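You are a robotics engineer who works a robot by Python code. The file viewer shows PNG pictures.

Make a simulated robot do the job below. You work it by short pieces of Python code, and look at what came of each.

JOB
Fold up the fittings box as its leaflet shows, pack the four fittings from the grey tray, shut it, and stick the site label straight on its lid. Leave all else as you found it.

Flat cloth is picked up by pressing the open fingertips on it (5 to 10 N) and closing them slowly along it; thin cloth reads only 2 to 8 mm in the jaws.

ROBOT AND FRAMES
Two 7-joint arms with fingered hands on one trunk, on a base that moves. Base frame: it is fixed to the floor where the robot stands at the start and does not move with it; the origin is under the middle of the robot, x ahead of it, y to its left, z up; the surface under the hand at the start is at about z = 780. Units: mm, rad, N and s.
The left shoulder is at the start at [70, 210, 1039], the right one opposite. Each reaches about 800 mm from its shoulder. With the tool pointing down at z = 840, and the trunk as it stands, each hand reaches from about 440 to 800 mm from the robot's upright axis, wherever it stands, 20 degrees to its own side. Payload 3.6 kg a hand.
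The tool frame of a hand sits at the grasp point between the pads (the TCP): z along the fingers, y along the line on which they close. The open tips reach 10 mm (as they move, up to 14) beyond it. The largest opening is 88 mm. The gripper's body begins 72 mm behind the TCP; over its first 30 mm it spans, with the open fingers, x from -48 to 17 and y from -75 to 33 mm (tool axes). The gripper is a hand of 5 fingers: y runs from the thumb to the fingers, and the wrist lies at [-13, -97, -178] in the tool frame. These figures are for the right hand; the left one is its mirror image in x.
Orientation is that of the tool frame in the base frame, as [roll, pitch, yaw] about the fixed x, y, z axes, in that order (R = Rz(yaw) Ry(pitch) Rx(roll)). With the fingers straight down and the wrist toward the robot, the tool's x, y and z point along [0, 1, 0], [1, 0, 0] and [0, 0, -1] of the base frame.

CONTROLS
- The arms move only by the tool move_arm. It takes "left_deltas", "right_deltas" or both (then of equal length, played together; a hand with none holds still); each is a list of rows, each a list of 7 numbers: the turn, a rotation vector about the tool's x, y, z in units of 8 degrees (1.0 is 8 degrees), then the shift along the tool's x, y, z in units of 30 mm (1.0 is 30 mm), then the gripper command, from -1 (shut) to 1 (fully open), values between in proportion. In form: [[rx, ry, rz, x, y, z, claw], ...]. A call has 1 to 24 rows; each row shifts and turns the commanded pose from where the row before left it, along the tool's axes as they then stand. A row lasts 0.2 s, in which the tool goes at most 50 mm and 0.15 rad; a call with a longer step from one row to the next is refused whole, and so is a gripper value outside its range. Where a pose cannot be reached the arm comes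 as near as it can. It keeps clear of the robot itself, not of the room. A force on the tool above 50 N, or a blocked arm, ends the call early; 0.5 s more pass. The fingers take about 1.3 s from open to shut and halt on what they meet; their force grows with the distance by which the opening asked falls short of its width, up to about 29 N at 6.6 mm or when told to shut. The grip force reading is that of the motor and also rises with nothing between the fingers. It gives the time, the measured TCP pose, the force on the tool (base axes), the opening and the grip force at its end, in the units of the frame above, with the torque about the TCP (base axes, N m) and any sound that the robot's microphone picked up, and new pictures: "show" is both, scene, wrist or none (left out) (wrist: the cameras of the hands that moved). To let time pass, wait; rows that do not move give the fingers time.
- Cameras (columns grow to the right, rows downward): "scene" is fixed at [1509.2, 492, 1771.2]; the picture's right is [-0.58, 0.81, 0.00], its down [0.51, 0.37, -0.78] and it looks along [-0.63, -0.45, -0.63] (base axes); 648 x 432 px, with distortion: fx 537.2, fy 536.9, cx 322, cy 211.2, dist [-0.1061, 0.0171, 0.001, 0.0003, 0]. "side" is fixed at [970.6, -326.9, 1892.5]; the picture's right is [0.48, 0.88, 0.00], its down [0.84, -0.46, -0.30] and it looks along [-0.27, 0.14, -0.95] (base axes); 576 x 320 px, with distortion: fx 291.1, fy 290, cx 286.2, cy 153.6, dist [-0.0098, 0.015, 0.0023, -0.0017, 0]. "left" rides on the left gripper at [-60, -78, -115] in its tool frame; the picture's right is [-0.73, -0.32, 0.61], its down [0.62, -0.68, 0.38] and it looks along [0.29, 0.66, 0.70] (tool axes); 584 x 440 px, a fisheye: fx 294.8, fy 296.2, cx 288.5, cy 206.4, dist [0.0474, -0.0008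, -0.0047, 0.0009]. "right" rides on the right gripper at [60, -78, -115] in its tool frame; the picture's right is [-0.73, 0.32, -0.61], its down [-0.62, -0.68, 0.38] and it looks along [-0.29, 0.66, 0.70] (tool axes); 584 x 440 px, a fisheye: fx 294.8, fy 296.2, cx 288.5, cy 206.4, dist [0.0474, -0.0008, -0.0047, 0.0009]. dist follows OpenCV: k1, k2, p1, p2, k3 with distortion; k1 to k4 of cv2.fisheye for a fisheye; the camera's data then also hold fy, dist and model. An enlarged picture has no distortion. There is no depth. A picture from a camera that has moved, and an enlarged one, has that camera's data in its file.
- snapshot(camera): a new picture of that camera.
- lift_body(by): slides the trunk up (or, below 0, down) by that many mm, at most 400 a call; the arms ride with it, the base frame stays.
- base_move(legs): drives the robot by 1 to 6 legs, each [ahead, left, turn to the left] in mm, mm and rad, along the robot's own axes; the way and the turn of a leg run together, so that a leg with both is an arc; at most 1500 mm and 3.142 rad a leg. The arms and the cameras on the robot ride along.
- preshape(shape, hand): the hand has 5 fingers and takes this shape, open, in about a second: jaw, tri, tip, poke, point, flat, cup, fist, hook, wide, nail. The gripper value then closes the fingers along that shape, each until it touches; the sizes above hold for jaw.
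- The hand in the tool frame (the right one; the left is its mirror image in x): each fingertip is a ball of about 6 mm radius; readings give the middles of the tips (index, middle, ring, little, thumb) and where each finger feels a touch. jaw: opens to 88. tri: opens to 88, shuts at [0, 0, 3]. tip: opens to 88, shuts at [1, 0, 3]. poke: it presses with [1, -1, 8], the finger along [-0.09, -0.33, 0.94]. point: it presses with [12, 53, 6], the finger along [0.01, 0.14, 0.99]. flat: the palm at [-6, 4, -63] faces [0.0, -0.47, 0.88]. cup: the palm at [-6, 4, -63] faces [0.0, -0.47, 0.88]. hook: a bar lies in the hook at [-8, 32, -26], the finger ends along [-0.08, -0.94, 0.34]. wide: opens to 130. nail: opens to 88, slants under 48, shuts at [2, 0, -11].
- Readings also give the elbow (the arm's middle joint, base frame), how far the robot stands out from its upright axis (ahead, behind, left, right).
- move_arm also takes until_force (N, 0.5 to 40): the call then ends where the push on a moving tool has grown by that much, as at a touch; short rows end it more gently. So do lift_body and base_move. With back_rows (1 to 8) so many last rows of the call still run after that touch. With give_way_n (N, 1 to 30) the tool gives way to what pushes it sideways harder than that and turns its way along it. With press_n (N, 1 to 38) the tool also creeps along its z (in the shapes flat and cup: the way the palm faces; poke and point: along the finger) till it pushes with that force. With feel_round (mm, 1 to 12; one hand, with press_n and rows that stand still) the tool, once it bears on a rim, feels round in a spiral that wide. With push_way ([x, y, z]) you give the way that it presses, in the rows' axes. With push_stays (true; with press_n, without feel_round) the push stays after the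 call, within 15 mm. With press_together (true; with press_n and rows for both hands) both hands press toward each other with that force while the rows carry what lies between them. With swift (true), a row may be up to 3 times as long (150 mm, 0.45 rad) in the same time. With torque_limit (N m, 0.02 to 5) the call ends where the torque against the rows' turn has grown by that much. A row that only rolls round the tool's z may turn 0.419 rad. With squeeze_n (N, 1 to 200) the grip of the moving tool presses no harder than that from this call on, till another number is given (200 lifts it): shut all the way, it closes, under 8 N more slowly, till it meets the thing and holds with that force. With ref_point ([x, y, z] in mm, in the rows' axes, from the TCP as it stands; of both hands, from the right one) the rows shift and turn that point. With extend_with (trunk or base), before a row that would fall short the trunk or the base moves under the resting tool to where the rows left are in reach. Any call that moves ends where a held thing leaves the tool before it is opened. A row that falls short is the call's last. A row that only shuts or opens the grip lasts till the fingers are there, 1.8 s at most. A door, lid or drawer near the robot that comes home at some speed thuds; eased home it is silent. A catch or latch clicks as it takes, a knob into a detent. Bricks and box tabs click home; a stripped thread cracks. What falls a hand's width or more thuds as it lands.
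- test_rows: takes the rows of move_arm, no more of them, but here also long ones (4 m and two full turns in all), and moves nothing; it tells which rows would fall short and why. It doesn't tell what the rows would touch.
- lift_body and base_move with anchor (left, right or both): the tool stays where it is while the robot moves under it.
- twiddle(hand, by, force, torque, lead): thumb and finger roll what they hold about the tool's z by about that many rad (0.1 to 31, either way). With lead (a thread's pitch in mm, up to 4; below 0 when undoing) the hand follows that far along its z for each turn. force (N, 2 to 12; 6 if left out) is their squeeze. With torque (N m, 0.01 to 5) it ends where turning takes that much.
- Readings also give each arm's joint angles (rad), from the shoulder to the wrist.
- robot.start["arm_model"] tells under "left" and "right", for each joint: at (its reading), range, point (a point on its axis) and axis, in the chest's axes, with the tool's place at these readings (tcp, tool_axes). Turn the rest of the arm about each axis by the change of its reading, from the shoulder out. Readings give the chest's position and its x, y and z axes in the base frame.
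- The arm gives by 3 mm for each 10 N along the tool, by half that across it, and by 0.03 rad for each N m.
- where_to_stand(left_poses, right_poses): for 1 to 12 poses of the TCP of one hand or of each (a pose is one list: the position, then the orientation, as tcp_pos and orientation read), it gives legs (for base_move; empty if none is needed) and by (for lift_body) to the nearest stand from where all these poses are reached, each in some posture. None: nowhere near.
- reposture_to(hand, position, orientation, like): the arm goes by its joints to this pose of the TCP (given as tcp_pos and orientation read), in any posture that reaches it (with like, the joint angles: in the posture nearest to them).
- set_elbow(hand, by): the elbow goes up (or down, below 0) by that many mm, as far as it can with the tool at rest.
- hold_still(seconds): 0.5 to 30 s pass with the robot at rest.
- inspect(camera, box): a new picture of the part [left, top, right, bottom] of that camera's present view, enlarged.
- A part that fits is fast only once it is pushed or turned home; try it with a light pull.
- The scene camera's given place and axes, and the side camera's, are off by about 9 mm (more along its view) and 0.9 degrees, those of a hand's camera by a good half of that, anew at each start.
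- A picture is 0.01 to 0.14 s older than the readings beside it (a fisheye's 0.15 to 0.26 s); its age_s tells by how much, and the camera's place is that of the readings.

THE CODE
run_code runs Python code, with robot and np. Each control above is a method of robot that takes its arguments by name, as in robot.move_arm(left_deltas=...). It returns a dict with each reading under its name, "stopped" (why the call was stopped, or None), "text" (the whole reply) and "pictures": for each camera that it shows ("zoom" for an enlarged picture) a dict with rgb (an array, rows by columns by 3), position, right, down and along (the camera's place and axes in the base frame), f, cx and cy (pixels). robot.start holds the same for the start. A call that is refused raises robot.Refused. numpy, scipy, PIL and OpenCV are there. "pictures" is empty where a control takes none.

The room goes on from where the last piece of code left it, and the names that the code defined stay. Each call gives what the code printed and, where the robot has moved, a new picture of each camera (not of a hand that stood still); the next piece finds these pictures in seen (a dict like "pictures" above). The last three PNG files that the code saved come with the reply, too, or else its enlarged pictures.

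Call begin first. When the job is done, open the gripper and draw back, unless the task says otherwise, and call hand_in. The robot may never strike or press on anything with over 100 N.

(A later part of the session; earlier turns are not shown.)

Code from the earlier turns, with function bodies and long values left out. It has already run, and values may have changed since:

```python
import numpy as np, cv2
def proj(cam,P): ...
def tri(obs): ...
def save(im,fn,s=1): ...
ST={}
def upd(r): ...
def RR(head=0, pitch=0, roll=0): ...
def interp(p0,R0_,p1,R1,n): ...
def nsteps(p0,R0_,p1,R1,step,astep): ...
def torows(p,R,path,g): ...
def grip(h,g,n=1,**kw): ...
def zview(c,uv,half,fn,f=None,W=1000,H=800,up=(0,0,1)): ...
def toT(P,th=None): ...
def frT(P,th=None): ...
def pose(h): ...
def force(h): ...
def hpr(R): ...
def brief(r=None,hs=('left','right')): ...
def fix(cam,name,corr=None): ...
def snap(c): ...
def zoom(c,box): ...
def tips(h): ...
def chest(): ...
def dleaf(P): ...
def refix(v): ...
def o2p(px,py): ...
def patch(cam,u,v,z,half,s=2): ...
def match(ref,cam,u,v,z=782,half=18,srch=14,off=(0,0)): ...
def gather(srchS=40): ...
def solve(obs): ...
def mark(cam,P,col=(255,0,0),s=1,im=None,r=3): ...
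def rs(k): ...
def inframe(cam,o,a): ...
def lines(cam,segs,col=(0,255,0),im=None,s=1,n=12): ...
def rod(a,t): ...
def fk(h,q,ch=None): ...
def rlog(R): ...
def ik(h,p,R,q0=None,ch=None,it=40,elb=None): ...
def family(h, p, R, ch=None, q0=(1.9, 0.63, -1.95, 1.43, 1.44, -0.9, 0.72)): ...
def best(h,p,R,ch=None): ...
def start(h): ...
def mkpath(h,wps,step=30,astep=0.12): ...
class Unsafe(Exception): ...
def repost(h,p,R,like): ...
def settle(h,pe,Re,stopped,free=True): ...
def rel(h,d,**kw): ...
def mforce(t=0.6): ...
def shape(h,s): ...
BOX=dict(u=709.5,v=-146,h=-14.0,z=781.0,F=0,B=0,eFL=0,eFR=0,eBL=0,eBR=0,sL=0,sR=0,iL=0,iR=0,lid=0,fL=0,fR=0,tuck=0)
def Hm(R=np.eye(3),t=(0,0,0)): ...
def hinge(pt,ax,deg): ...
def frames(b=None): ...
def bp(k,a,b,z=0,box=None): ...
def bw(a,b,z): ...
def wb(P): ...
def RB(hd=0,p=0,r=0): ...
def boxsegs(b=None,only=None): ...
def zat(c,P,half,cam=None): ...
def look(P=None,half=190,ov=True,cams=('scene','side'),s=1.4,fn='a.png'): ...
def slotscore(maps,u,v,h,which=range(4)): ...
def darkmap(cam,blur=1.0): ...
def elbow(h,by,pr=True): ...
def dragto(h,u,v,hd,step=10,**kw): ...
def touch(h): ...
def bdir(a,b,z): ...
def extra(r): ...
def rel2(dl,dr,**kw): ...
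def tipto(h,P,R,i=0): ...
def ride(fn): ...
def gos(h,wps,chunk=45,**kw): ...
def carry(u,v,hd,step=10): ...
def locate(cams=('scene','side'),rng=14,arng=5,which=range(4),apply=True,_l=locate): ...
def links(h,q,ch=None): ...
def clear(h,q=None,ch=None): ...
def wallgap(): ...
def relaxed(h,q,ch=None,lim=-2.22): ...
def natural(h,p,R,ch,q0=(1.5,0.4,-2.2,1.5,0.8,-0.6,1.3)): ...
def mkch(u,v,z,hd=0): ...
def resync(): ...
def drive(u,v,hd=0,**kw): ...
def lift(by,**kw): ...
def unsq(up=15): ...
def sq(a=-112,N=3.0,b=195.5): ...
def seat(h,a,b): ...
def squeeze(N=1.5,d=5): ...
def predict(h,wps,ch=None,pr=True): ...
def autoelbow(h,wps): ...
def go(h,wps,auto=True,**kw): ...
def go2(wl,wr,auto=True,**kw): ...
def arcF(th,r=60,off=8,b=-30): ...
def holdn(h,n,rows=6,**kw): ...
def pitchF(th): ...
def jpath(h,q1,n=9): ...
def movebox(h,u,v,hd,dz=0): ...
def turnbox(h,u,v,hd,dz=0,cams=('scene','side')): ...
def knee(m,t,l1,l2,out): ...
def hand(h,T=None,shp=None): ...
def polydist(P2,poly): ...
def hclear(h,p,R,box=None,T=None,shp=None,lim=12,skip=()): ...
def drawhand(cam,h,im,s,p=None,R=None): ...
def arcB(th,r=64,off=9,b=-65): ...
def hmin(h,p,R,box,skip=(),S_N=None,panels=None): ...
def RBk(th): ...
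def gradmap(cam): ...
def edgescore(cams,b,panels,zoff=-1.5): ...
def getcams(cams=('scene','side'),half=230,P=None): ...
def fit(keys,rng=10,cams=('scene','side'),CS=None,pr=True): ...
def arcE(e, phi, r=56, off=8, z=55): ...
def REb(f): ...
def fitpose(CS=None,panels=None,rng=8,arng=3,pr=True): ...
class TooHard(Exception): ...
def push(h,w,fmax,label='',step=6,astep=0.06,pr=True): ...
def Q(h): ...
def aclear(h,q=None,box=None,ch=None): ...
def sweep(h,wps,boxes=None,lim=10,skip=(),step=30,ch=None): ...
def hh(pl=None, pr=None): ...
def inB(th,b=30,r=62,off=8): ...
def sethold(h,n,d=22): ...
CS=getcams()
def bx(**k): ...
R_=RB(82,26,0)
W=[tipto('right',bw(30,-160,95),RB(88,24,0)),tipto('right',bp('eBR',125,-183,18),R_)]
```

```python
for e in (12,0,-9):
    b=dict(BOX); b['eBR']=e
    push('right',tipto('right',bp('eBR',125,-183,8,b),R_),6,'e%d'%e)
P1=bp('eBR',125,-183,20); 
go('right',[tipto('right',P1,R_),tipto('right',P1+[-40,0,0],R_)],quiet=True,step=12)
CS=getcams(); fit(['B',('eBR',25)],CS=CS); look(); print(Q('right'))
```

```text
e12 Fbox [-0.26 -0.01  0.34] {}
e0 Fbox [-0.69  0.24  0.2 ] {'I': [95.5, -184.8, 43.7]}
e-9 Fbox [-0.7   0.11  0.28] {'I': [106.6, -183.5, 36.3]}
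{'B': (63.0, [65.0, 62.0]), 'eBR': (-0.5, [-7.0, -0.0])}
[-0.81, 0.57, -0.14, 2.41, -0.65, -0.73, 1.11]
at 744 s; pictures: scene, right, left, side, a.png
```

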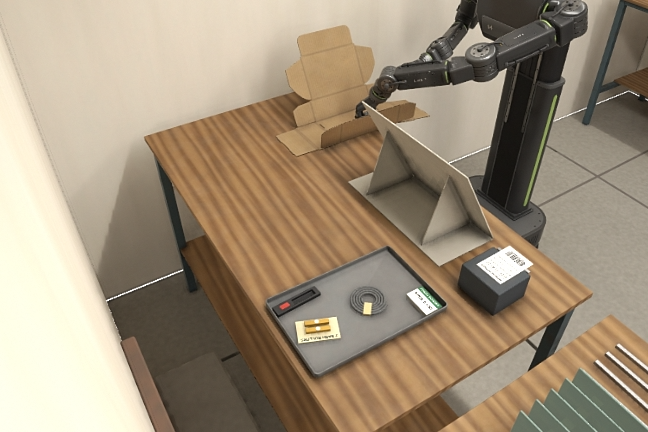

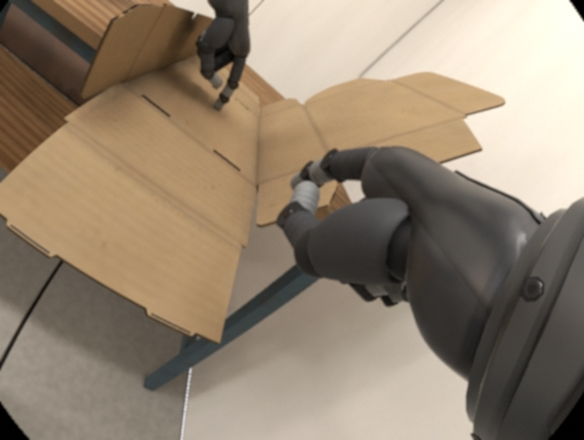

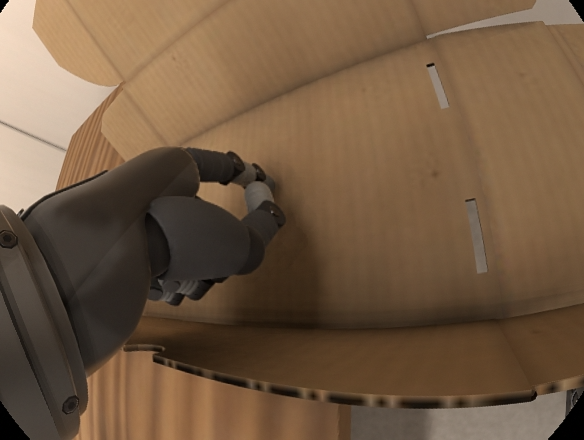

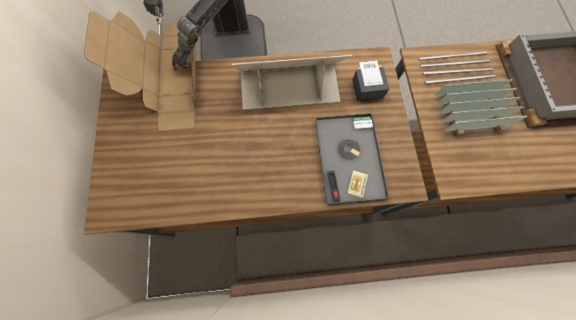

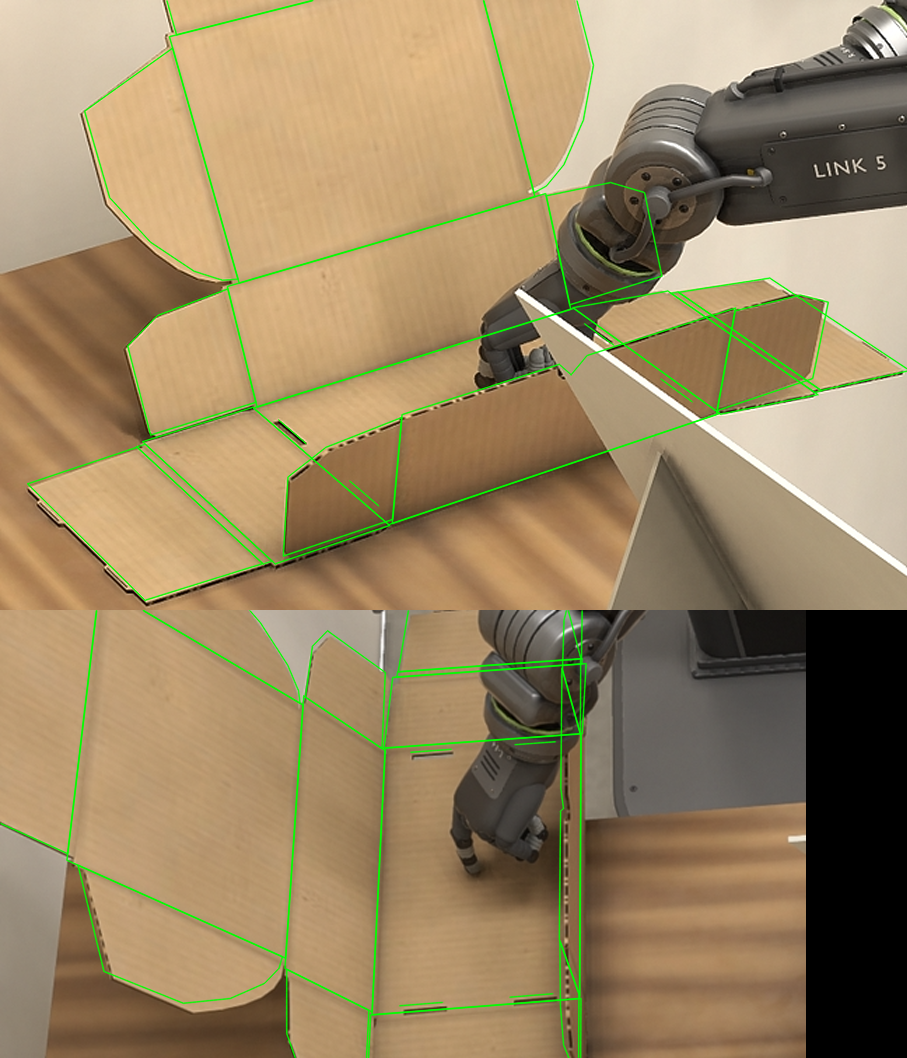

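```python
Rk=RB(108,26,12)
Wb=[tipto('right',bw(150,-232,50),RB(95,26,5)),tipto('right',bw(165,-170,42),RB(104,26,10)),tipto('right',arcB(58,58,16,-62),Rk)]
ths=[64,75,88,100,110,120]
Wa=[tipto('right',arcB(t,58,9,-62),Rk) for t in ths]
sweep('right',Wb+Wa,boxes=[{}]*3+[{'B':t} for t in ths],lim=14)
for t,w in zip(ths,Wa):
    b=dict(BOX);b['B']=t+4
    print(t,hclear('left',*pose('left'),box=b,lim=25,skip=('bot','F')),aclear('left',box=b),hh(None,w))
```

```text
0 [-1.09, 0.8, 0.32, 2.17, -0.52, -0.08, 1.35] e0.000 [458, 81, 316] (214, 'fR') {}
1 [-0.83, 1.05, 0.18, 1.88, -0.41, 0.18, 1.45] e0.000 [506, 44, 245] (158, 'fR') {}
2 [0.03, 1.17, -0.59, 1.65, -0.42, 0.15, 1.63] e0.000 [428, 37, 139] (54, 'fR') {'Im/lid': 10, 'Ip/lid': 10, 'Im/B': 11, 'Id/B': 12, 'Id/lid': 12}
3 [0.06, 1.19, -0.63, 1.69, -0.43, 0.11, 1.65] e0.000 [418, 41, 144] (46, 'fR') {'Im/lid': -2, 'Ip/lid': -2, 'Id/B': 0, 'Im/B': 0, 'Id/lid': 1, 'Td/B': 7, 'Td/lid': 8, 'Ip/B': 9, 'Ip/fR': 9, 'palm/fR': 11, 'palm/lid': 13}
4 [0.09, 1.2, -0.67, 1.73, -0.43, 0.07, 1.67] e0.000 [409, 40, 147] (66, 'fR') {'Id/B': 0, 'Im/B': 3, 'Im/lid': 3, 'Id/lid': 4, 'Ip/lid': 5, 'Td/B': 9, 'Td/lid': 11, 'Ip/B': 12}
5 [0.13, 1.21, -0.73, 1.77, -0.43, 0.02, 1.68] e0.000 [397, 40, 149] (88, 'fR') {'Id/B': 1, 'Im/B': 6, 'Id/lid': 7, 'Im/lid': 7, 'Td/B': 11, 'Ip/lid': 12, 'Td/lid': 14}
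6 [0.18, 1.21, -0.79, 1.8, -0.43, -0.03, 1.69] e0.000 [386, 41, 150] (105, 'fR') {'Id/B': 0, 'Im/B': 9, 'Id/lid': 10, 'Im/lid': 10, 'Td/B': 13}
7 [0.21, 1.2, -0.84, 1.81, -0.42, -0.06, 1.69] e0.001 [376, 42, 149] (114, 'eBR') {'Id/B': 1, 'Im/B': 11, 'Id/lid': 11, 'Im/lid': 12, 'Td/B': 13}
8 [0.24, 1.19, -0.87, 1.82, -0.42, -0.09, 1.68] e0.001 [367, 44, 148] (114, 'eBR') {'Id/B': 1, 'Im/B': 12, 'Td/B': 13, 'Id/lid': 13}
64 {'Id/bot': 0, 'Id/table': 3, 'Tb/F': 14, 'Im/bot': 16, 'Ld/F': 18, 'Lm/F': 19, 'Tp/F': 20, 'Mm/bot': 22, 'Mp/bot': 22, 'Td/bot': 24, 'Rd/F': 24, 'Rm/F': 25} (80, 'F') (111, 'Ip', 'Id')
75 {'Id/bot': 0, 'Id/table': 3, 'Tb/F': 14, 'Im/bot': 16, 'Ld/F': 18, 'Lm/F': 19, 'Tp/F': 20, 'Mm/bot': 22, 'Mp/bot': 22, 'Td/bot': 24, 'Rd/F': 24, 'Rm/F': 25} (80, 'F') (103, 'Ip', 'Id')
88 {'Id/bot': 0, 'Id/table': 3, 'Tb/F': 14, 'Im/bot': 16, 'Ld/F': 18, 'Lm/F': 19, 'Tp/F': 20, 'Mm/bot': 22, 'Mp/bot': 22, 'Td/bot': 24, 'Rd/F': 24, 'Rm/F': 25} (80, 'F') (92, 'Ip', 'Id')
100 {'Id/bot': 0, 'Id/table': 3, 'Tb/F': 14, 'Im/bot': 16, 'Ld/F': 18, 'Lm/F': 19, 'Tp/F': 20, 'Mm/bot': 22, 'Mp/bot': 22, 'Td/bot': 24, 'Rd/F': 24, 'Rm/F': 25} (80, 'F') (83, 'Ip', 'Id')
110 {'Id/bot': 0, 'Id/table': 3, 'Tb/F': 14, 'Im/bot': 16, 'Ld/F': 18, 'Lm/F': 19, 'Tp/F': 20, 'Mm/bot': 22, 'Mp/bot': 22, 'Td/bot': 24, 'Rd/F': 24, 'Rm/F': 25} (62, 'tuck') (75, 'Ip', 'Id')
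120 {'Id/bot': 0, 'Id/table': 3, 'Tb/F': 14, 'wrist/tuck': 15, 'Im/bot': 16, 'Ld/F': 18, 'Lm/F': 19, 'Tp/F': 20, 'Mm/bot': 22, 'Mp/bot': 22, 'Td/bot': 24, 'Rd/F': 24, 'Rm/F': 25} (16, 'tuck') (68, 'Ip', 'Id')
at 744 s; pictures: none, as the robot has not moved
```

```python
go('right',Wb,quiet=True,step=22); print(Q('right'),clear('right'))
for t,w in zip(ths[:-1],Wa[:-1]):
    push('right',w,9,'B%d'%t)
print(Q('right'),clear('right'),force('left'))
BOX['B']=108; CS=getcams(); fit(['B','lid'],CS=CS); look()
```

```text
[0.11, 1.22, -0.74, 1.67, 0.23, 0.13, 1.02] {'leaf': 426, 'wall': 39, 'table': 143}
B64 Fbox [ 0.02 -0.37 -0.03] {}
B75 Fbox [ 0.17  0.25 -0.1 ] {'I': [99.2, -60.6, 55.3]}
B88 Fbox [1.56 0.23 0.26] {'I': [85.4, -60.5, 52.5]}
B100 Fbox [1.51 0.04 0.14] {'I': [72.8, -55.8, 57.0]}
B110 Fbox [2.01 0.5  0.97] {'I': [63.5, -57.5, 54.3]}
[0.12, 1.18, -0.71, 1.83, 0.22, -0.07, 1.0] {'leaf': 378, 'wall': 41, 'table': 151} [-2.36  2.9  17.3 ]
{'B': (115.2, [109.0, 116.0]), 'lid': (-11.9, [-12.0, -3.0])}
at 757 s; pictures: scene, right, side, a.png
```

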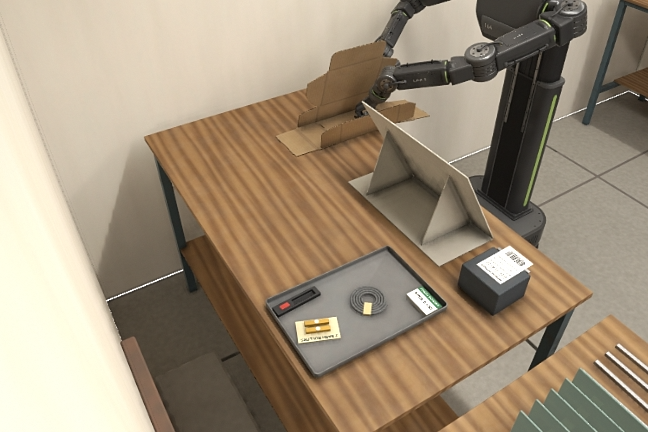

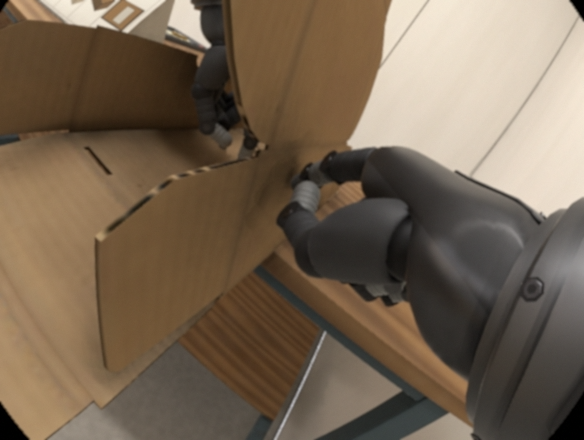

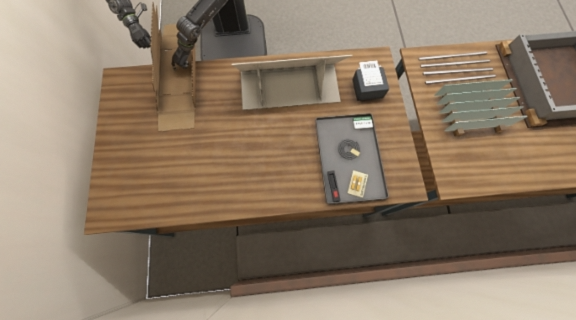

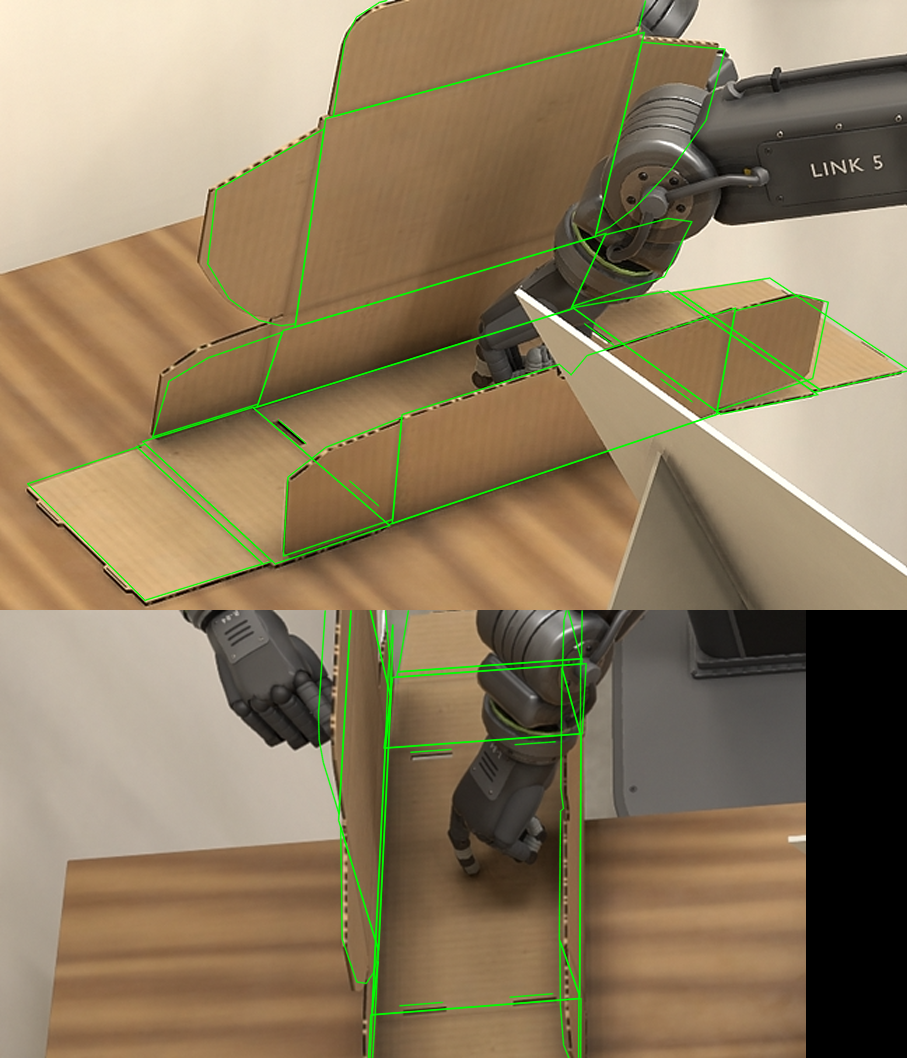

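```python
def overB(tmax,t0=110,b=-62,h='right',R=None):
    R=Rk if R is None else R
    for t in [x for x in np.arange(t0+8,tmax-3,8)]+[tmax]:
        push(h,tipto(h,arcB(t,58,9,b),R),9,'B%d'%t)
    go(h,[tipto(h,arcB(t,58,9,b),R) for t in (112,100,88,76,68)],quiet=True,step=8)
    print(touch(h))
overB(124)
BOX['B']=84; BOX['lid']=-4; CS=getcams(); fit(['B',('lid',5)],CS=CS); look()
```

```text
B118 Fbox [2.59 0.75 0.36] {'I': [56.5, -59.1, 52.7]}
B124 Fbox [ 2.65 -0.73  0.48] {'I': [48.3, -58.7, 53.4]}
{}
{'B': (92.1, [92.0, 92.0]), 'lid': (-4.7, [-6.0, -4.0])}
at 765 s; pictures: scene, right, left, side, a.png
```

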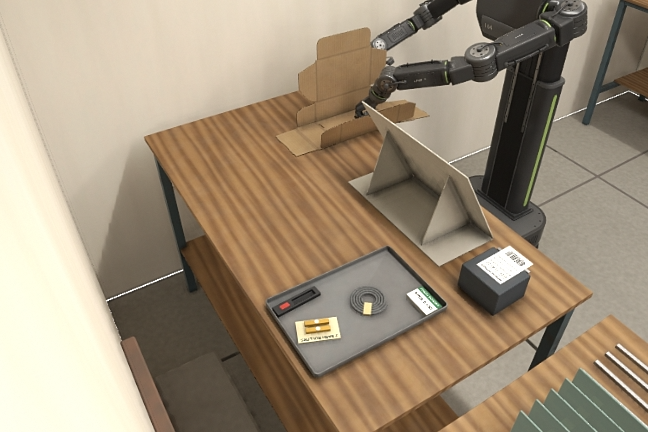

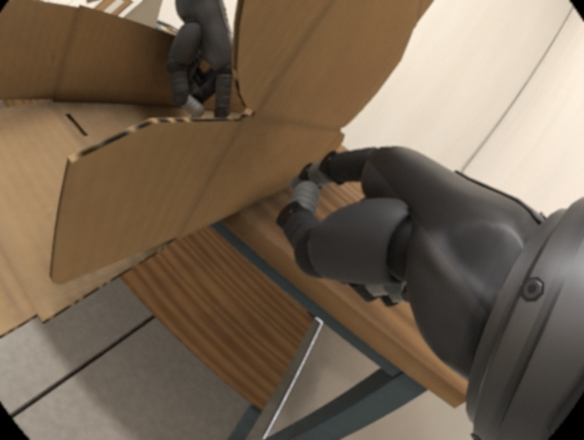

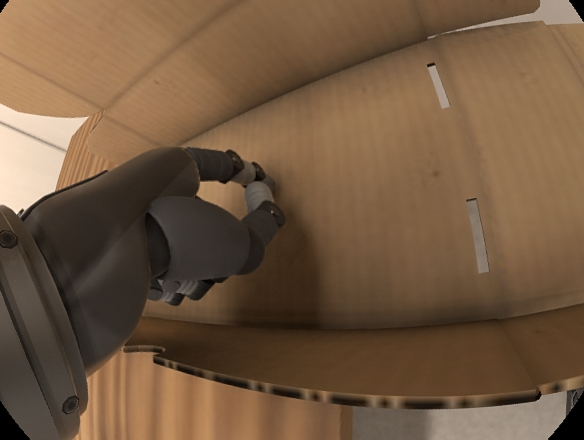

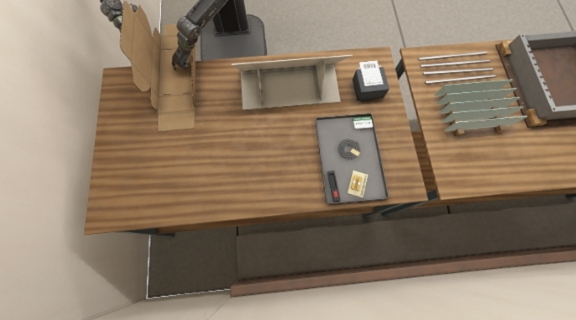

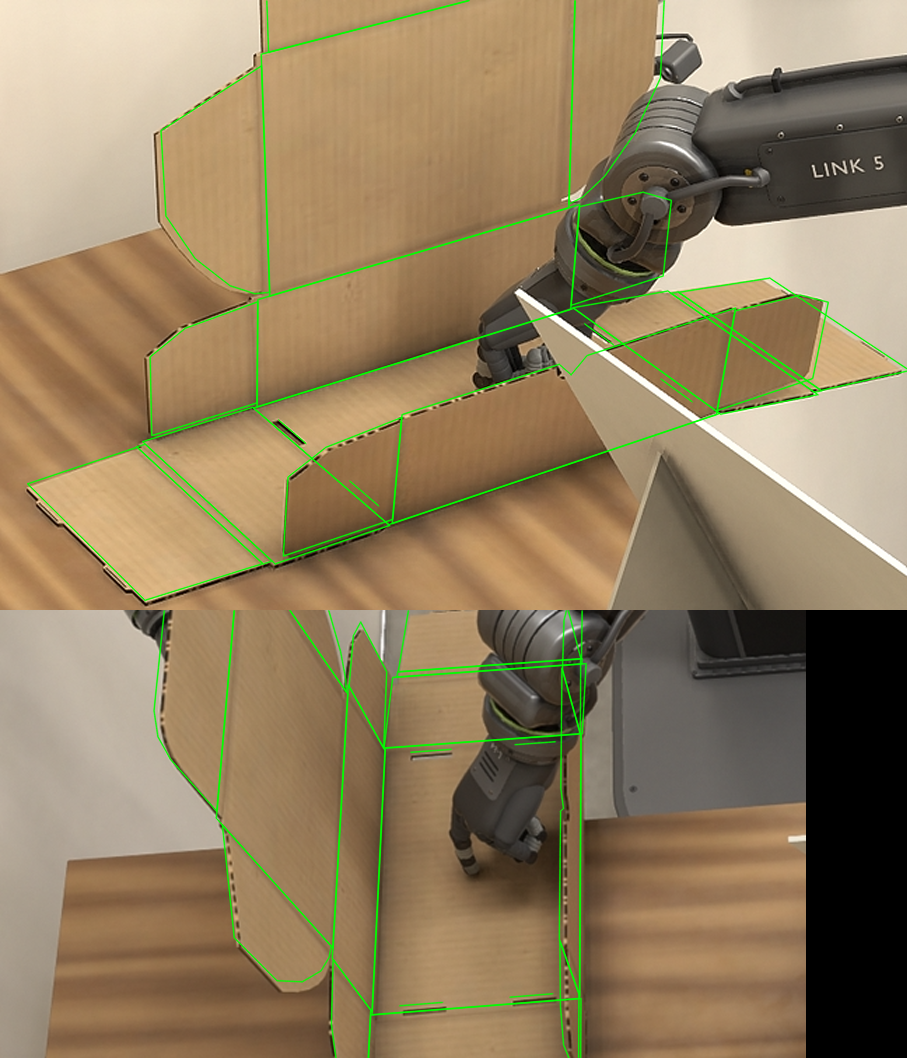

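```python
def blockang(h,p,R,key='B'):
    S,N=hand(h); P=p+S[:,:3]@R.T; L=np.array([wb(x) for x in P]); L[:,2]+=1.5
    s=1 if key=='B' else -1
    best_=(999,None)
    for (a,b,z),r,n in zip(L,S[:,3],N):
        da=s*a-79; d=np.hypot(da,z)
        if d>230 or (key=='F' and d>85) or abs(b)>125: continue
        ang=np.degrees(np.arctan2(z,da)-np.arcsin(min(1,(r+1.5)/d)))
        if ang<best_[0]: best_=(round(ang,1),n,round(d))
    return best_
for a in (66,68,70):
  for pt in (-5,-10,-15,-20,-25,-30):
    p,R=tipto('left',bw(a,-10,6),RB(18,pt,0)); q,e=ik('left',p,R,np.array(ST['left_joint angles']),it=80)
    print(a,pt,blockang('left',p,R),np.round(q,2),'%.3f'%e)
```

```text
66 -5 (np.float64(96.1), 'Ip', 48) [ 1.15 -0.4  -1.57  0.29  1.66 -0.77 -0.72] 0.063
66 -10 (np.float64(92.3), 'Im', 47) [ 1.16 -0.4  -1.53  0.16  1.61 -0.87 -0.73] 0.178
66 -15 (np.float64(88.3), 'Im', 46) [ 1.18 -0.4  -1.57  0.16  1.57 -0.94 -0.66] 0.247
66 -20 (np.float64(84.2), 'Ip', 45) [ 1.19 -0.4  -1.6   0.16  1.54 -1.02 -0.6 ] 0.317
66 -25 (np.float64(80.1), 'Im', 43) [ 1.21 -0.4  -1.63  0.16  1.51 -1.09 -0.54] 0.385
66 -30 (np.float64(75.8), 'Ip', 42) [ 1.23 -0.4  -1.65  0.16  1.48 -1.17 -0.5 ] 0.453
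68 -5 (np.float64(93.7), 'Im', 47) [ 1.13 -0.4  -1.43  0.07  1.62 -0.81 -0.87] 0.191
68 -10 (np.float64(89.7), 'Ip', 46) [ 1.15 -0.4  -1.54  0.16  1.61 -0.87 -0.73] 0.186
68 -15 (np.float64(85.7), 'Ip', 45) [ 1.18 -0.4  -1.57  0.16  1.57 -0.94 -0.65] 0.255
68 -20 (np.float64(81.6), 'Ip', 44) [ 1.19 -0.4  -1.61  0.16  1.54 -1.02 -0.59] 0.324
68 -25 (np.float64(77.4), 'Ip', 43) [ 1.21 -0.4  -1.63  0.16  1.51 -1.09 -0.54] 0.393
68 -30 (np.float64(73.1), 'Ip', 42) [ 1.23 -0.4  -1.65  0.16  1.48 -1.17 -0.5 ] 0.460
70 -5 (np.float64(91.2), 'Im', 47) [ 1.13 -0.4  -1.47  0.13  1.64 -0.81 -0.83] 0.165
70 -10 (np.float64(87.2), 'Im', 46) [ 1.15 -0.4  -1.54  0.16  1.61 -0.87 -0.72] 0.194
70 -15 (np.float64(83.1), 'Ip', 45) [ 1.17 -0.4  -1.58  0.16  1.57 -0.94 -0.65] 0.263
70 -20 (np.float64(79.0), 'Ip', 44) [ 1.19 -0.4  -1.61  0.16  1.54 -1.01 -0.59] 0.332
70 -25 (np.float64(74.8), 'Im', 43) [ 1.21 -0.4  -1.63  0.16  1.51 -1.09 -0.54] 0.400
70 -30 (np.float64(70.5), 'Im', 42) [ 1.23 -0.4  -1.66  0.16  1.48 -1.17 -0.49] 0.468
at 765 s; pictures: none, as the robot has not moved
```

```python
R_=RB(68,24,0)
W=[tipto('right',bw(135,-130,50),RB(104,26,10)),tipto('right',bw(125,-228,55),RB(92,24,0)),tipto('right',bw(50,-226,60),RB(80,24,0)),tipto('right',bw(45,-170,62),RB(72,24,0)),tipto('right',inB(100,-106,60,8),R_)]
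ths=[90,84,78]
Wa=[tipto('right',inB(t,-106,60,7.5),R_) for t in ths]
sweep('right',W+Wa,boxes=[{}]*5+[{'B':t} for t in ths],lim=14)
print([hh(None,w) for w in W+Wa])
```

```text
0 [-0.58, 0.94, 0.1, 1.91, 1.6, -0.23, -0.63] e0.000 [430, 60, 168] (162, 'fR') {}
1 [-0.88, 0.3, 0.37, 2.33, 0.65, -0.46, -0.2] e0.001 [469, 84, 240] (201, 'iR') {}
2 [-0.82, -0.27, 0.16, 2.45, 0.15, -0.55, -0.25] e0.000 [433, 242, 323] (190, 'iR') {}
3 [-0.6, -0.4, 0.09, 2.37, -0.22, -0.63, -0.06] e0.000 [388, 323, 272] (159, 'iR') {}
4 [-0.34, -0.4, 0.15, 2.2, -0.36, -0.71, 0.04] e0.000 [358, 323, 212] (101, 'fR') {'Rp/eBR': -7, 'Rm/eBR': -7, 'Ld/eBR': -4, 'Lm/eBR': -4, 'Mm/eBR': 0, 'Mp/eBR': 0, 'Rd/eBR': 1, 'Lp/eBR': 2, 'Rp/fR': 7, 'palm/fR': 9, 'Im/B': 10, 'Mp/fR': 10, 'Id/B': 11, 'Id/lid': 11, 'Im/lid': 11, 'Im/eBR': 11, 'Im/fR': 11, 'Id/eBR': 12, 'Id/fR': 12, 'Ip/fR': 12, 'Md/eBR': 13, 'Lp/fR': 13}
5 [-0.33, -0.37, 0.17, 2.21, -0.33, -0.73, 0.04] e0.000 [365, 320, 213] (98, 'fR') {'Mm/eBR': -9, 'Mp/eBR': -9, 'Rd/eBR': -7, 'Rm/eBR': -7, 'Lm/eBR': 0, 'Ld/eBR': 1, 'Rp/eBR': 1, 'Id/B': 2, 'Im/B': 2, 'Id/lid': 3, 'Im/lid': 3, 'Im/fR': 3, 'Id/eBR': 4, 'Im/eBR': 4, 'Md/eBR': 4, 'Id/fR': 4, 'Rp/fR': 4, 'Mp/fR': 4, 'Ip/fR': 5, 'palm/fR': 7, 'Ip/lid': 10, 'Lp/eBR': 11, 'Mm/fR': 11, 'Ip/B': 12, 'Mm/B': 13, 'Mp/B': 13, 'Ip/eBR': 13, 'Lp/fR': 13}
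6 [-0.33, -0.35, 0.18, 2.21, -0.31, -0.74, 0.04] e0.000 [370, 313, 214] (103, 'fR') {'Mm/eBR': -8, 'Mp/eBR': -8, 'Rd/eBR': -6, 'Rm/eBR': -6, 'Rp/eBR': 0, 'Lm/eBR': 0, 'Ld/eBR': 1, 'Id/B': 2, 'Im/B': 4, 'Im/lid': 4, 'Id/lid': 5, 'Im/eBR': 5, 'Md/eBR': 5, 'Im/fR': 5, 'Rp/fR': 5, 'Id/eBR': 6, 'Id/fR': 6, 'Mp/fR': 6, 'palm/fR': 8, 'Ip/fR': 8, 'Lp/eBR': 10, 'Mm/fR': 10, 'Lp/fR': 11, 'Mm/B': 13, 'Mp/B': 13, 'Ip/lid': 13, 'Ip/B': 14, 'Rm/fR': 14}
7 [-0.33, -0.33, 0.19, 2.21, -0.29, -0.75, 0.04] e0.000 [374, 307, 213] (108, 'fR') {'Mm/eBR': -6, 'Rm/eBR': -6, 'Mp/eBR': -6, 'Rd/eBR': -4, 'Rp/eBR': -1, 'Ld/eBR': 1, 'Lm/eBR': 1, 'Id/B': 2, 'Im/B': 5, 'Id/lid': 6, 'Im/lid': 6, 'Md/eBR': 6, 'Rp/fR': 6, 'Id/eBR': 7, 'Im/eBR': 7, 'Id/fR': 7, 'Im/fR': 7, 'Mp/fR': 7, 'Lp/eBR': 10, 'palm/fR': 10, 'Lp/fR': 10, 'Mm/fR': 10, 'Rm/fR': 12, 'Ip/fR': 12, 'Mm/B': 13, 'Mp/B': 13}
[(170, 'Ip', 'Id'), (223, 'cam', 'Im'), (164, 'cam', 'Im'), (122, 'cam', 'Ip'), (105, 'Td', 'Id'), (109, 'cam', 'cam'), (110, 'cam', 'cam'), (112, 'cam', 'cam')]
at 765 s; pictures: none, as the robot has not moved
```

```python
def RE(phi): return RB(np.interp(phi,[0,60,90,125],[100,88,80,70]),25,0)
W=[tipto('right',bw(125,-110,45),RB(105,26,8)),tipto('right',arcE('eBR',-10,62,12,22),RB(102,25,0))]
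phs=[0,15,30,45,60,75,90,105,115,124]
Wa=[tipto('right',arcE('eBR',p,62,7.5,21),RE(p)) for p in phs]
sweep('right',W+Wa,boxes=[{}]*2+[{'eBR':p} for p in phs],lim=9,skip=('eBR',))
for p,w in zip(phs,Wa):
    b=dict(BOX); b['eBR']=p
    print(p,{k:v for k,v in hclear('right',*w,box=b,lim=10).items() if 'eBR' in k},hh(None,w),hclear('left',*pose('left'),box=b,lim=25,skip=('bot','F')))
```

```text
0 [-0.47, 0.95, -0.0, 1.88, 1.37, -0.22, -0.42] e0.001 [429, 61, 169] (141, 'fR') {}
1 [-0.7, 0.53, 0.19, 2.11, 0.76, -0.35, -0.25] e0.001 [447, 83, 213] (148, 'iR') {}
2 [-0.69, 0.41, 0.19, 2.15, 0.66, -0.41, -0.25] e0.000 [443, 172, 262] (140, 'iR') {'Id/eBR': 0, 'Im/eBR': 2, 'Ip/eBR': 6}
3 [-0.67, 0.27, 0.18, 2.19, 0.54, -0.47, -0.25] e0.000 [428, 212, 264] (133, 'iR') {'Id/eBR': 0, 'Im/eBR': 3, 'Ip/eBR': 9}
4 [-0.65, 0.13, 0.16, 2.21, 0.42, -0.51, -0.25] e0.000 [411, 252, 262] (127, 'iR') {'Id/eBR': 0, 'Im/eBR': 5}
5 [-0.61, 0.01, 0.14, 2.21, 0.3, -0.54, -0.25] e0.000 [393, 290, 256] (122, 'iR') {'Id/eBR': 0, 'Im/eBR': 6}
6 [-0.57, -0.11, 0.13, 2.2, 0.2, -0.56, -0.25] e0.000 [376, 313, 246] (116, 'iR') {'Id/eBR': -1, 'Im/eBR': 6}
7 [-0.52, -0.24, 0.12, 2.18, 0.08, -0.56, -0.25] e0.000 [359, 323, 234] (110, 'iR') {'Id/eBR': -1, 'Im/eBR': 6}
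8 [-0.47, -0.36, 0.14, 2.14, -0.03, -0.55, -0.25] e0.000 [344, 323, 219] (103, 'iR') {'Id/eBR': -1, 'Im/eBR': 6}
9 [-0.41, -0.4, 0.12, 2.1, -0.23, -0.54, -0.1] e0.000 [332, 323, 203] (98, 'iR') {'Id/eBR': -1, 'Im/eBR': 6}
10 [-0.37, -0.4, 0.1, 2.07, -0.38, -0.55, 0.05] e0.000 [326, 323, 193] (95, 'iR') {'Id/eBR': -1, 'Im/eBR': 5}
11 [-0.34, -0.4, 0.09, 2.04, -0.49, -0.56, 0.17] e0.000 [321, 323, 183] (85, 'eFR') {'Id/eBR': -1, 'Im/eBR': 5}
0 {'Id/eBR': 0, 'Im/eBR': 2, 'Ip/eBR': 6} (179, 'Td', 'Id') {'Id/bot': 1, 'Id/table': 4, 'Tb/F': 14, 'Im/bot': 17, 'Ld/F': 19, 'Lm/F': 20, 'Tp/F': 21, 'Mm/bot': 22, 'Mp/bot': 22, 'Rd/F': 24, 'Td/bot': 25}
15 {'Id/eBR': 0, 'Im/eBR': 3, 'Ip/eBR': 9} (171, 'cam', 'Ip') {'Id/bot': 1, 'Id/table': 4, 'Tb/F': 14, 'Im/bot': 17, 'Ld/F': 19, 'Lm/F': 20, 'Tp/F': 21, 'Mm/bot': 22, 'Mp/bot': 22, 'Rd/F': 24, 'Td/bot': 25}
30 {'Id/eBR': 0, 'Im/eBR': 5} (157, 'cam', 'Ip') {'Id/bot': 1, 'Id/table': 4, 'Tb/F': 14, 'Im/bot': 17, 'Ld/F': 19, 'Lm/F': 20, 'Tp/F': 21, 'Mm/bot': 22, 'Mp/bot': 22, 'Rd/F': 24, 'Td/bot': 25}
45 {'Id/eBR': 0, 'Im/eBR': 6} (143, 'cam', 'Ip') {'Id/bot': 1, 'Id/table': 4, 'Tb/F': 14, 'Im/bot': 17, 'Ld/F': 19, 'Lm/F': 20, 'Tp/F': 21, 'Mm/bot': 22, 'Mp/bot': 22, 'Rd/F': 24, 'Td/bot': 25}
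60 {'Id/eBR': -1, 'Im/eBR': 6} (129, 'cam', 'Ip') {'Id/bot': 1, 'Id/table': 4, 'Tb/F': 14, 'Im/bot': 17, 'Ld/F': 19, 'Lm/F': 20, 'Tp/F': 21, 'Mm/bot': 22, 'Mp/bot': 22, 'Rd/F': 24, 'Td/bot': 25}
75 {'Id/eBR': -1, 'Im/eBR': 6} (115, 'Tp', 'Id') {'Id/bot': 1, 'Id/table': 4, 'Tb/F': 14, 'Im/bot': 17, 'Ld/F': 19, 'Lm/F': 20, 'Tp/F': 21, 'Mm/bot': 22, 'Mp/bot': 22, 'Rd/F': 24, 'Td/bot': 25}
90 {'Id/eBR': -1, 'Im/eBR': 6} (99, 'Tp', 'Id') {'Id/bot': 1, 'Id/table': 4, 'Tb/F': 14, 'Im/bot': 17, 'Ld/F': 19, 'Lm/F': 20, 'Tp/F': 21, 'Mm/bot': 22, 'Mp/bot': 22, 'Rd/F': 24, 'Td/bot': 25}
105 {'Id/eBR': -1, 'Im/eBR': 6} (85, 'Td', 'Id') {'Id/bot': 1, 'Id/table': 4, 'Tb/F': 14, 'Im/bot': 17, 'Ld/F': 19, 'Lm/F': 20, 'Tp/F': 21, 'Mm/bot': 22, 'Mp/bot': 22, 'Rd/F': 24, 'Td/bot': 25}
115 {'Id/eBR': -1, 'Im/eBR': 5} (76, 'Td', 'Id') {'Id/bot': 1, 'Id/table': 4, 'Tb/F': 14, 'Im/bot': 17, 'Ld/F': 19, 'Lm/F': 20, 'Tp/F': 21, 'Mm/bot': 22, 'Mp/bot': 22, 'Rd/F': 24, 'Td/bot': 25}
124 {'Id/eBR': -1, 'Im/eBR': 5} (70, 'Td', 'Id') {'Id/bot': 1, 'Id/table': 4, 'Tb/F': 14, 'Im/bot': 17, 'Ld/F': 19, 'Lm/F': 20, 'Tp/F': 21, 'Mm/bot': 22, 'Mp/bot': 22, 'Rd/F': 24, 'Td/bot': 25}
at 765 s; pictures: none, as the robot has not moved
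```

```python
go('right',W,quiet=True,step=18); print(Q('right'),clear('right'))
for p,w in list(zip(phs,Wa))[:6]:
    push('right',w,4,'e%d'%p)
print(Q('right'),wb(tips('right')[0]),force('left'))
BOX['eBR']=73; look()
```

```text
[-0.7, 0.52, 0.2, 2.12, 0.78, -0.37, -0.28] {'leaf': 454, 'wall': 144, 'table': 259}
e0 Fbox [-0.35 -0.1   0.2 ] {}
e15 Fbox [ 0.31  0.05 -0.13] {'I': [66.0, -176.3, 19.5]}
e30 Fbox [ 0.82 -0.81 -0.31] {'I': [52.2, -172.4, 17.7]}
e45 Fbox [ 0.95  0.17 -0.26] {'I': [37.4, -164.0, 19.1]}
e60 Fbox [ 0.48 -0.37 -0.02] {'I': [26.4, -150.7, 19.0]}
e75 Fbox [ 0.24 -0.8   0.15] {'I': [18.1, -137.1, 19.4]}
[-0.54, -0.02, -0.01, 2.19, -0.18, -0.57, 0.18] [  19.85 -143.83   21.18] [-0.57  2.04 18.5 ]
at 778 s; pictures: scene, right, side, a.png
```

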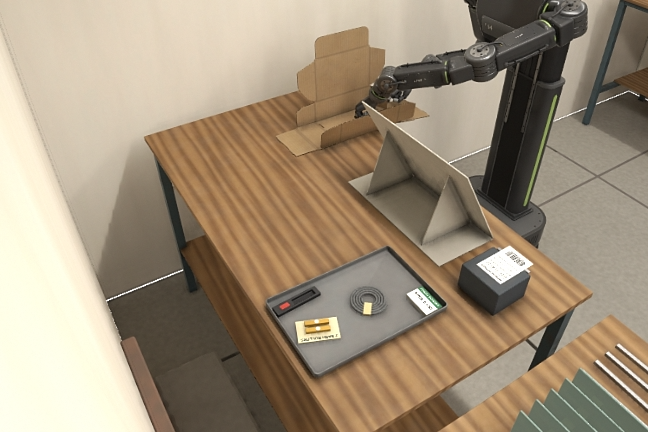

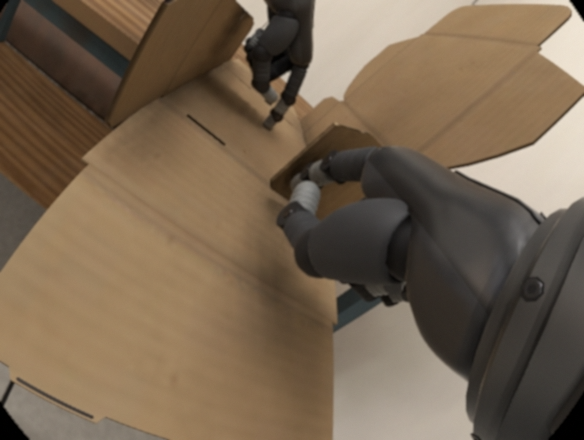

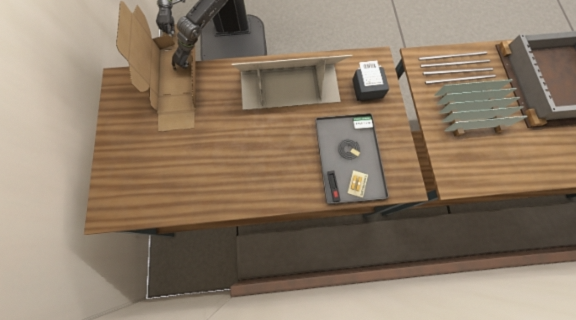

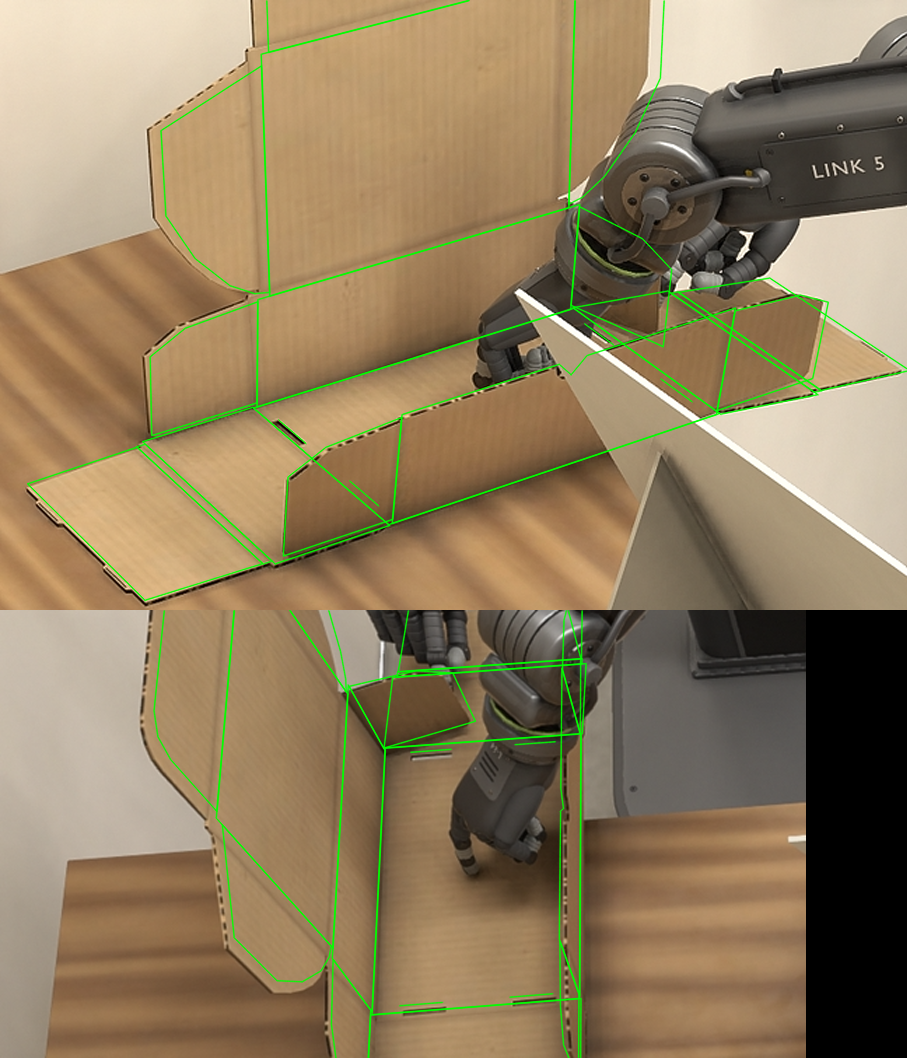

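```python
for p in (88,100,110,120):
    push('right',tipto('right',arcE('eBR',p,62,7.5,21),RE(p)),4,'e%d'%p)
print(Q('right'))
go('right',[tipto('right',arcE('eBR',p,62,7.5,21),RE(p)) for p in (105,90,75,60)],quiet=True,step=10); print(touch('right'))
BOX['eBR']=88; BOX['B']=89; CS=getcams(); fit(['B',('eBR',20)],CS=CS); look()
```

```text
e88 Fbox [ 0.09 -0.48  0.16] {'I': [15.3, -123.6, 18.7]}
e100 Fbox [ 0.25 -1.03 -0.21] {'I': [18.3, -109.7, 17.3]}
e110 Fbox [-0.32 -0.88  0.11] {'I': [21.8, -102.0, 19.8]}
e120 Fbox [-0.48 -0.97 -0.08] {'I': [25.8, -88.4, 21.1]}
[-0.34, -0.05, -0.14, 2.05, -0.65, -0.76, 0.64]
{}
{'B': (85.7, [86.0, 85.0]), 'eBR': (89.5, [87.0, 91.0])}
at 788 s; pictures: scene, right, left, side, a.png
```

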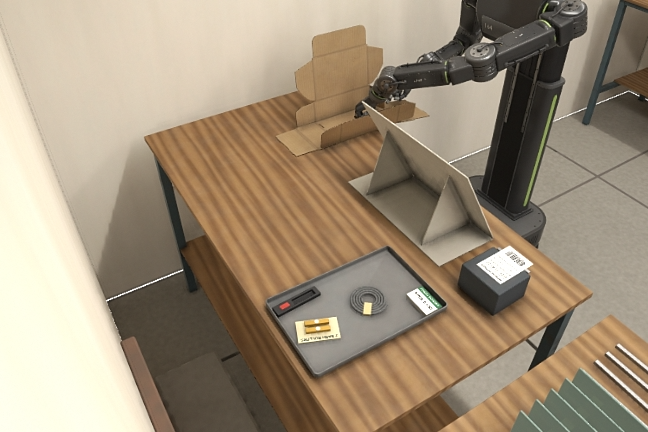

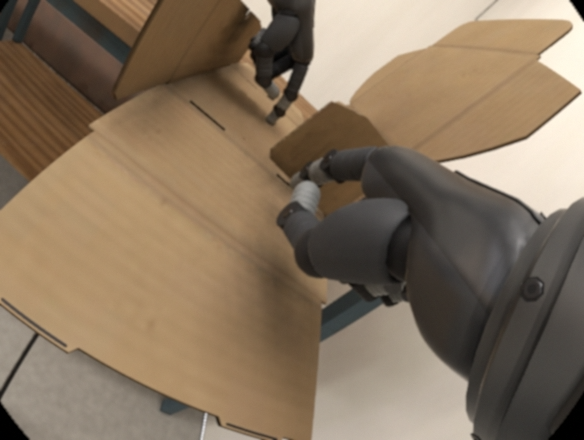

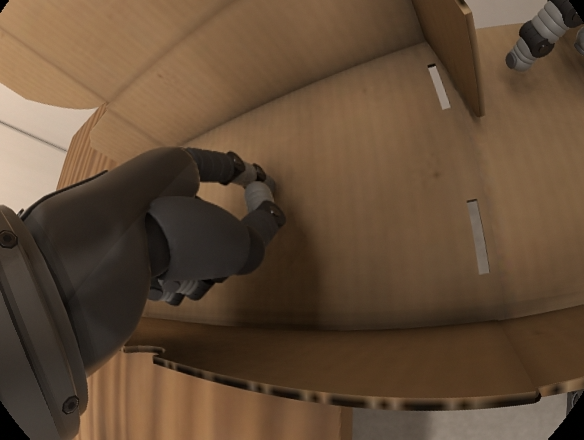

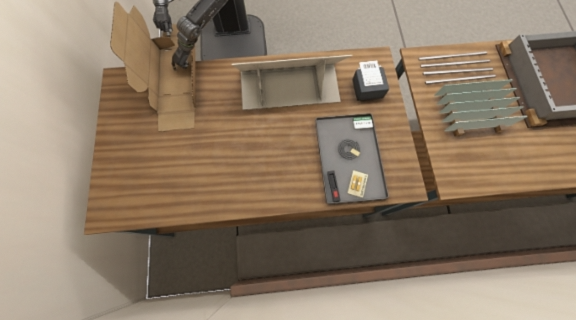

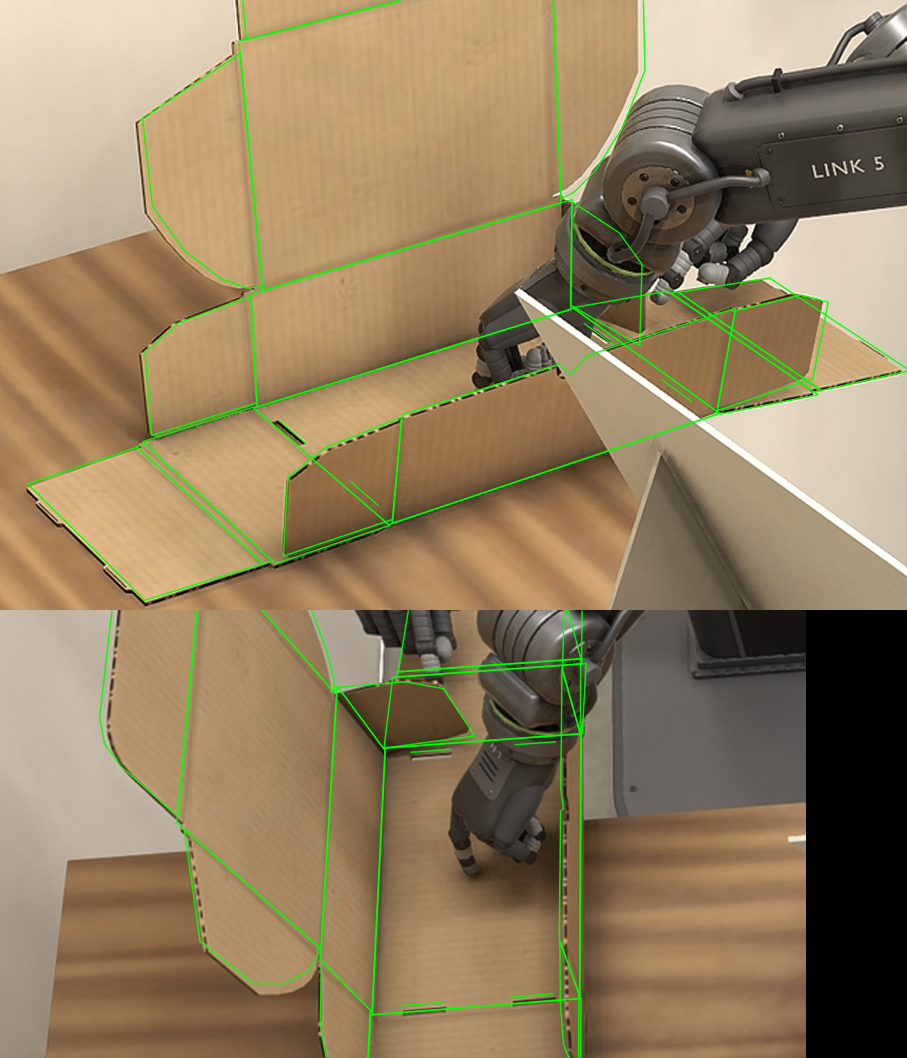

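```python
resync()
rel('left',(0,0,25),step=5,quiet=True)
go('left',[tipto('left',bw(-30,-5,135),RB(32,5,0))],quiet=True)
CS=getcams(); fitpose(CS)
R_=RB(86,25,0)
go('right',[tipto('right',bw(30,-140,18),R_)],quiet=True,step=10)
P0=bw(30,-127,18)
for d in (5,20,35):
    push('right',tipto('right',P0+[d,0,0],R_),3,'d%d'%d)
BOX['u']+=30; BOX['eBR']=95
CS=getcams(); fitpose(CS); fit([('eBR',15)],CS=CS); look()
```

```text
pose [ 225.56 -316.99  -89.54] [np.float64(51.0), np.float64(51.7), np.float64(51.6)]
d5 Fbox [-0.1  -0.5  -0.44] {}
d20 Fbox [ 0.08 -0.76  0.45] {'I': [33.4, -100.5, 19.1]}
d35 Fbox [-0.53 -0.47  0.08] {'I': [34.0, -86.3, 16.5]}
pose [ 250.59 -316.3   -88.99] [np.float64(53.5), np.float64(53.0), np.float64(53.4)]
{'eBR': (104.4, [83.0, 105.0])}
at 796 s; pictures: scene, right, left, side, a.png
```

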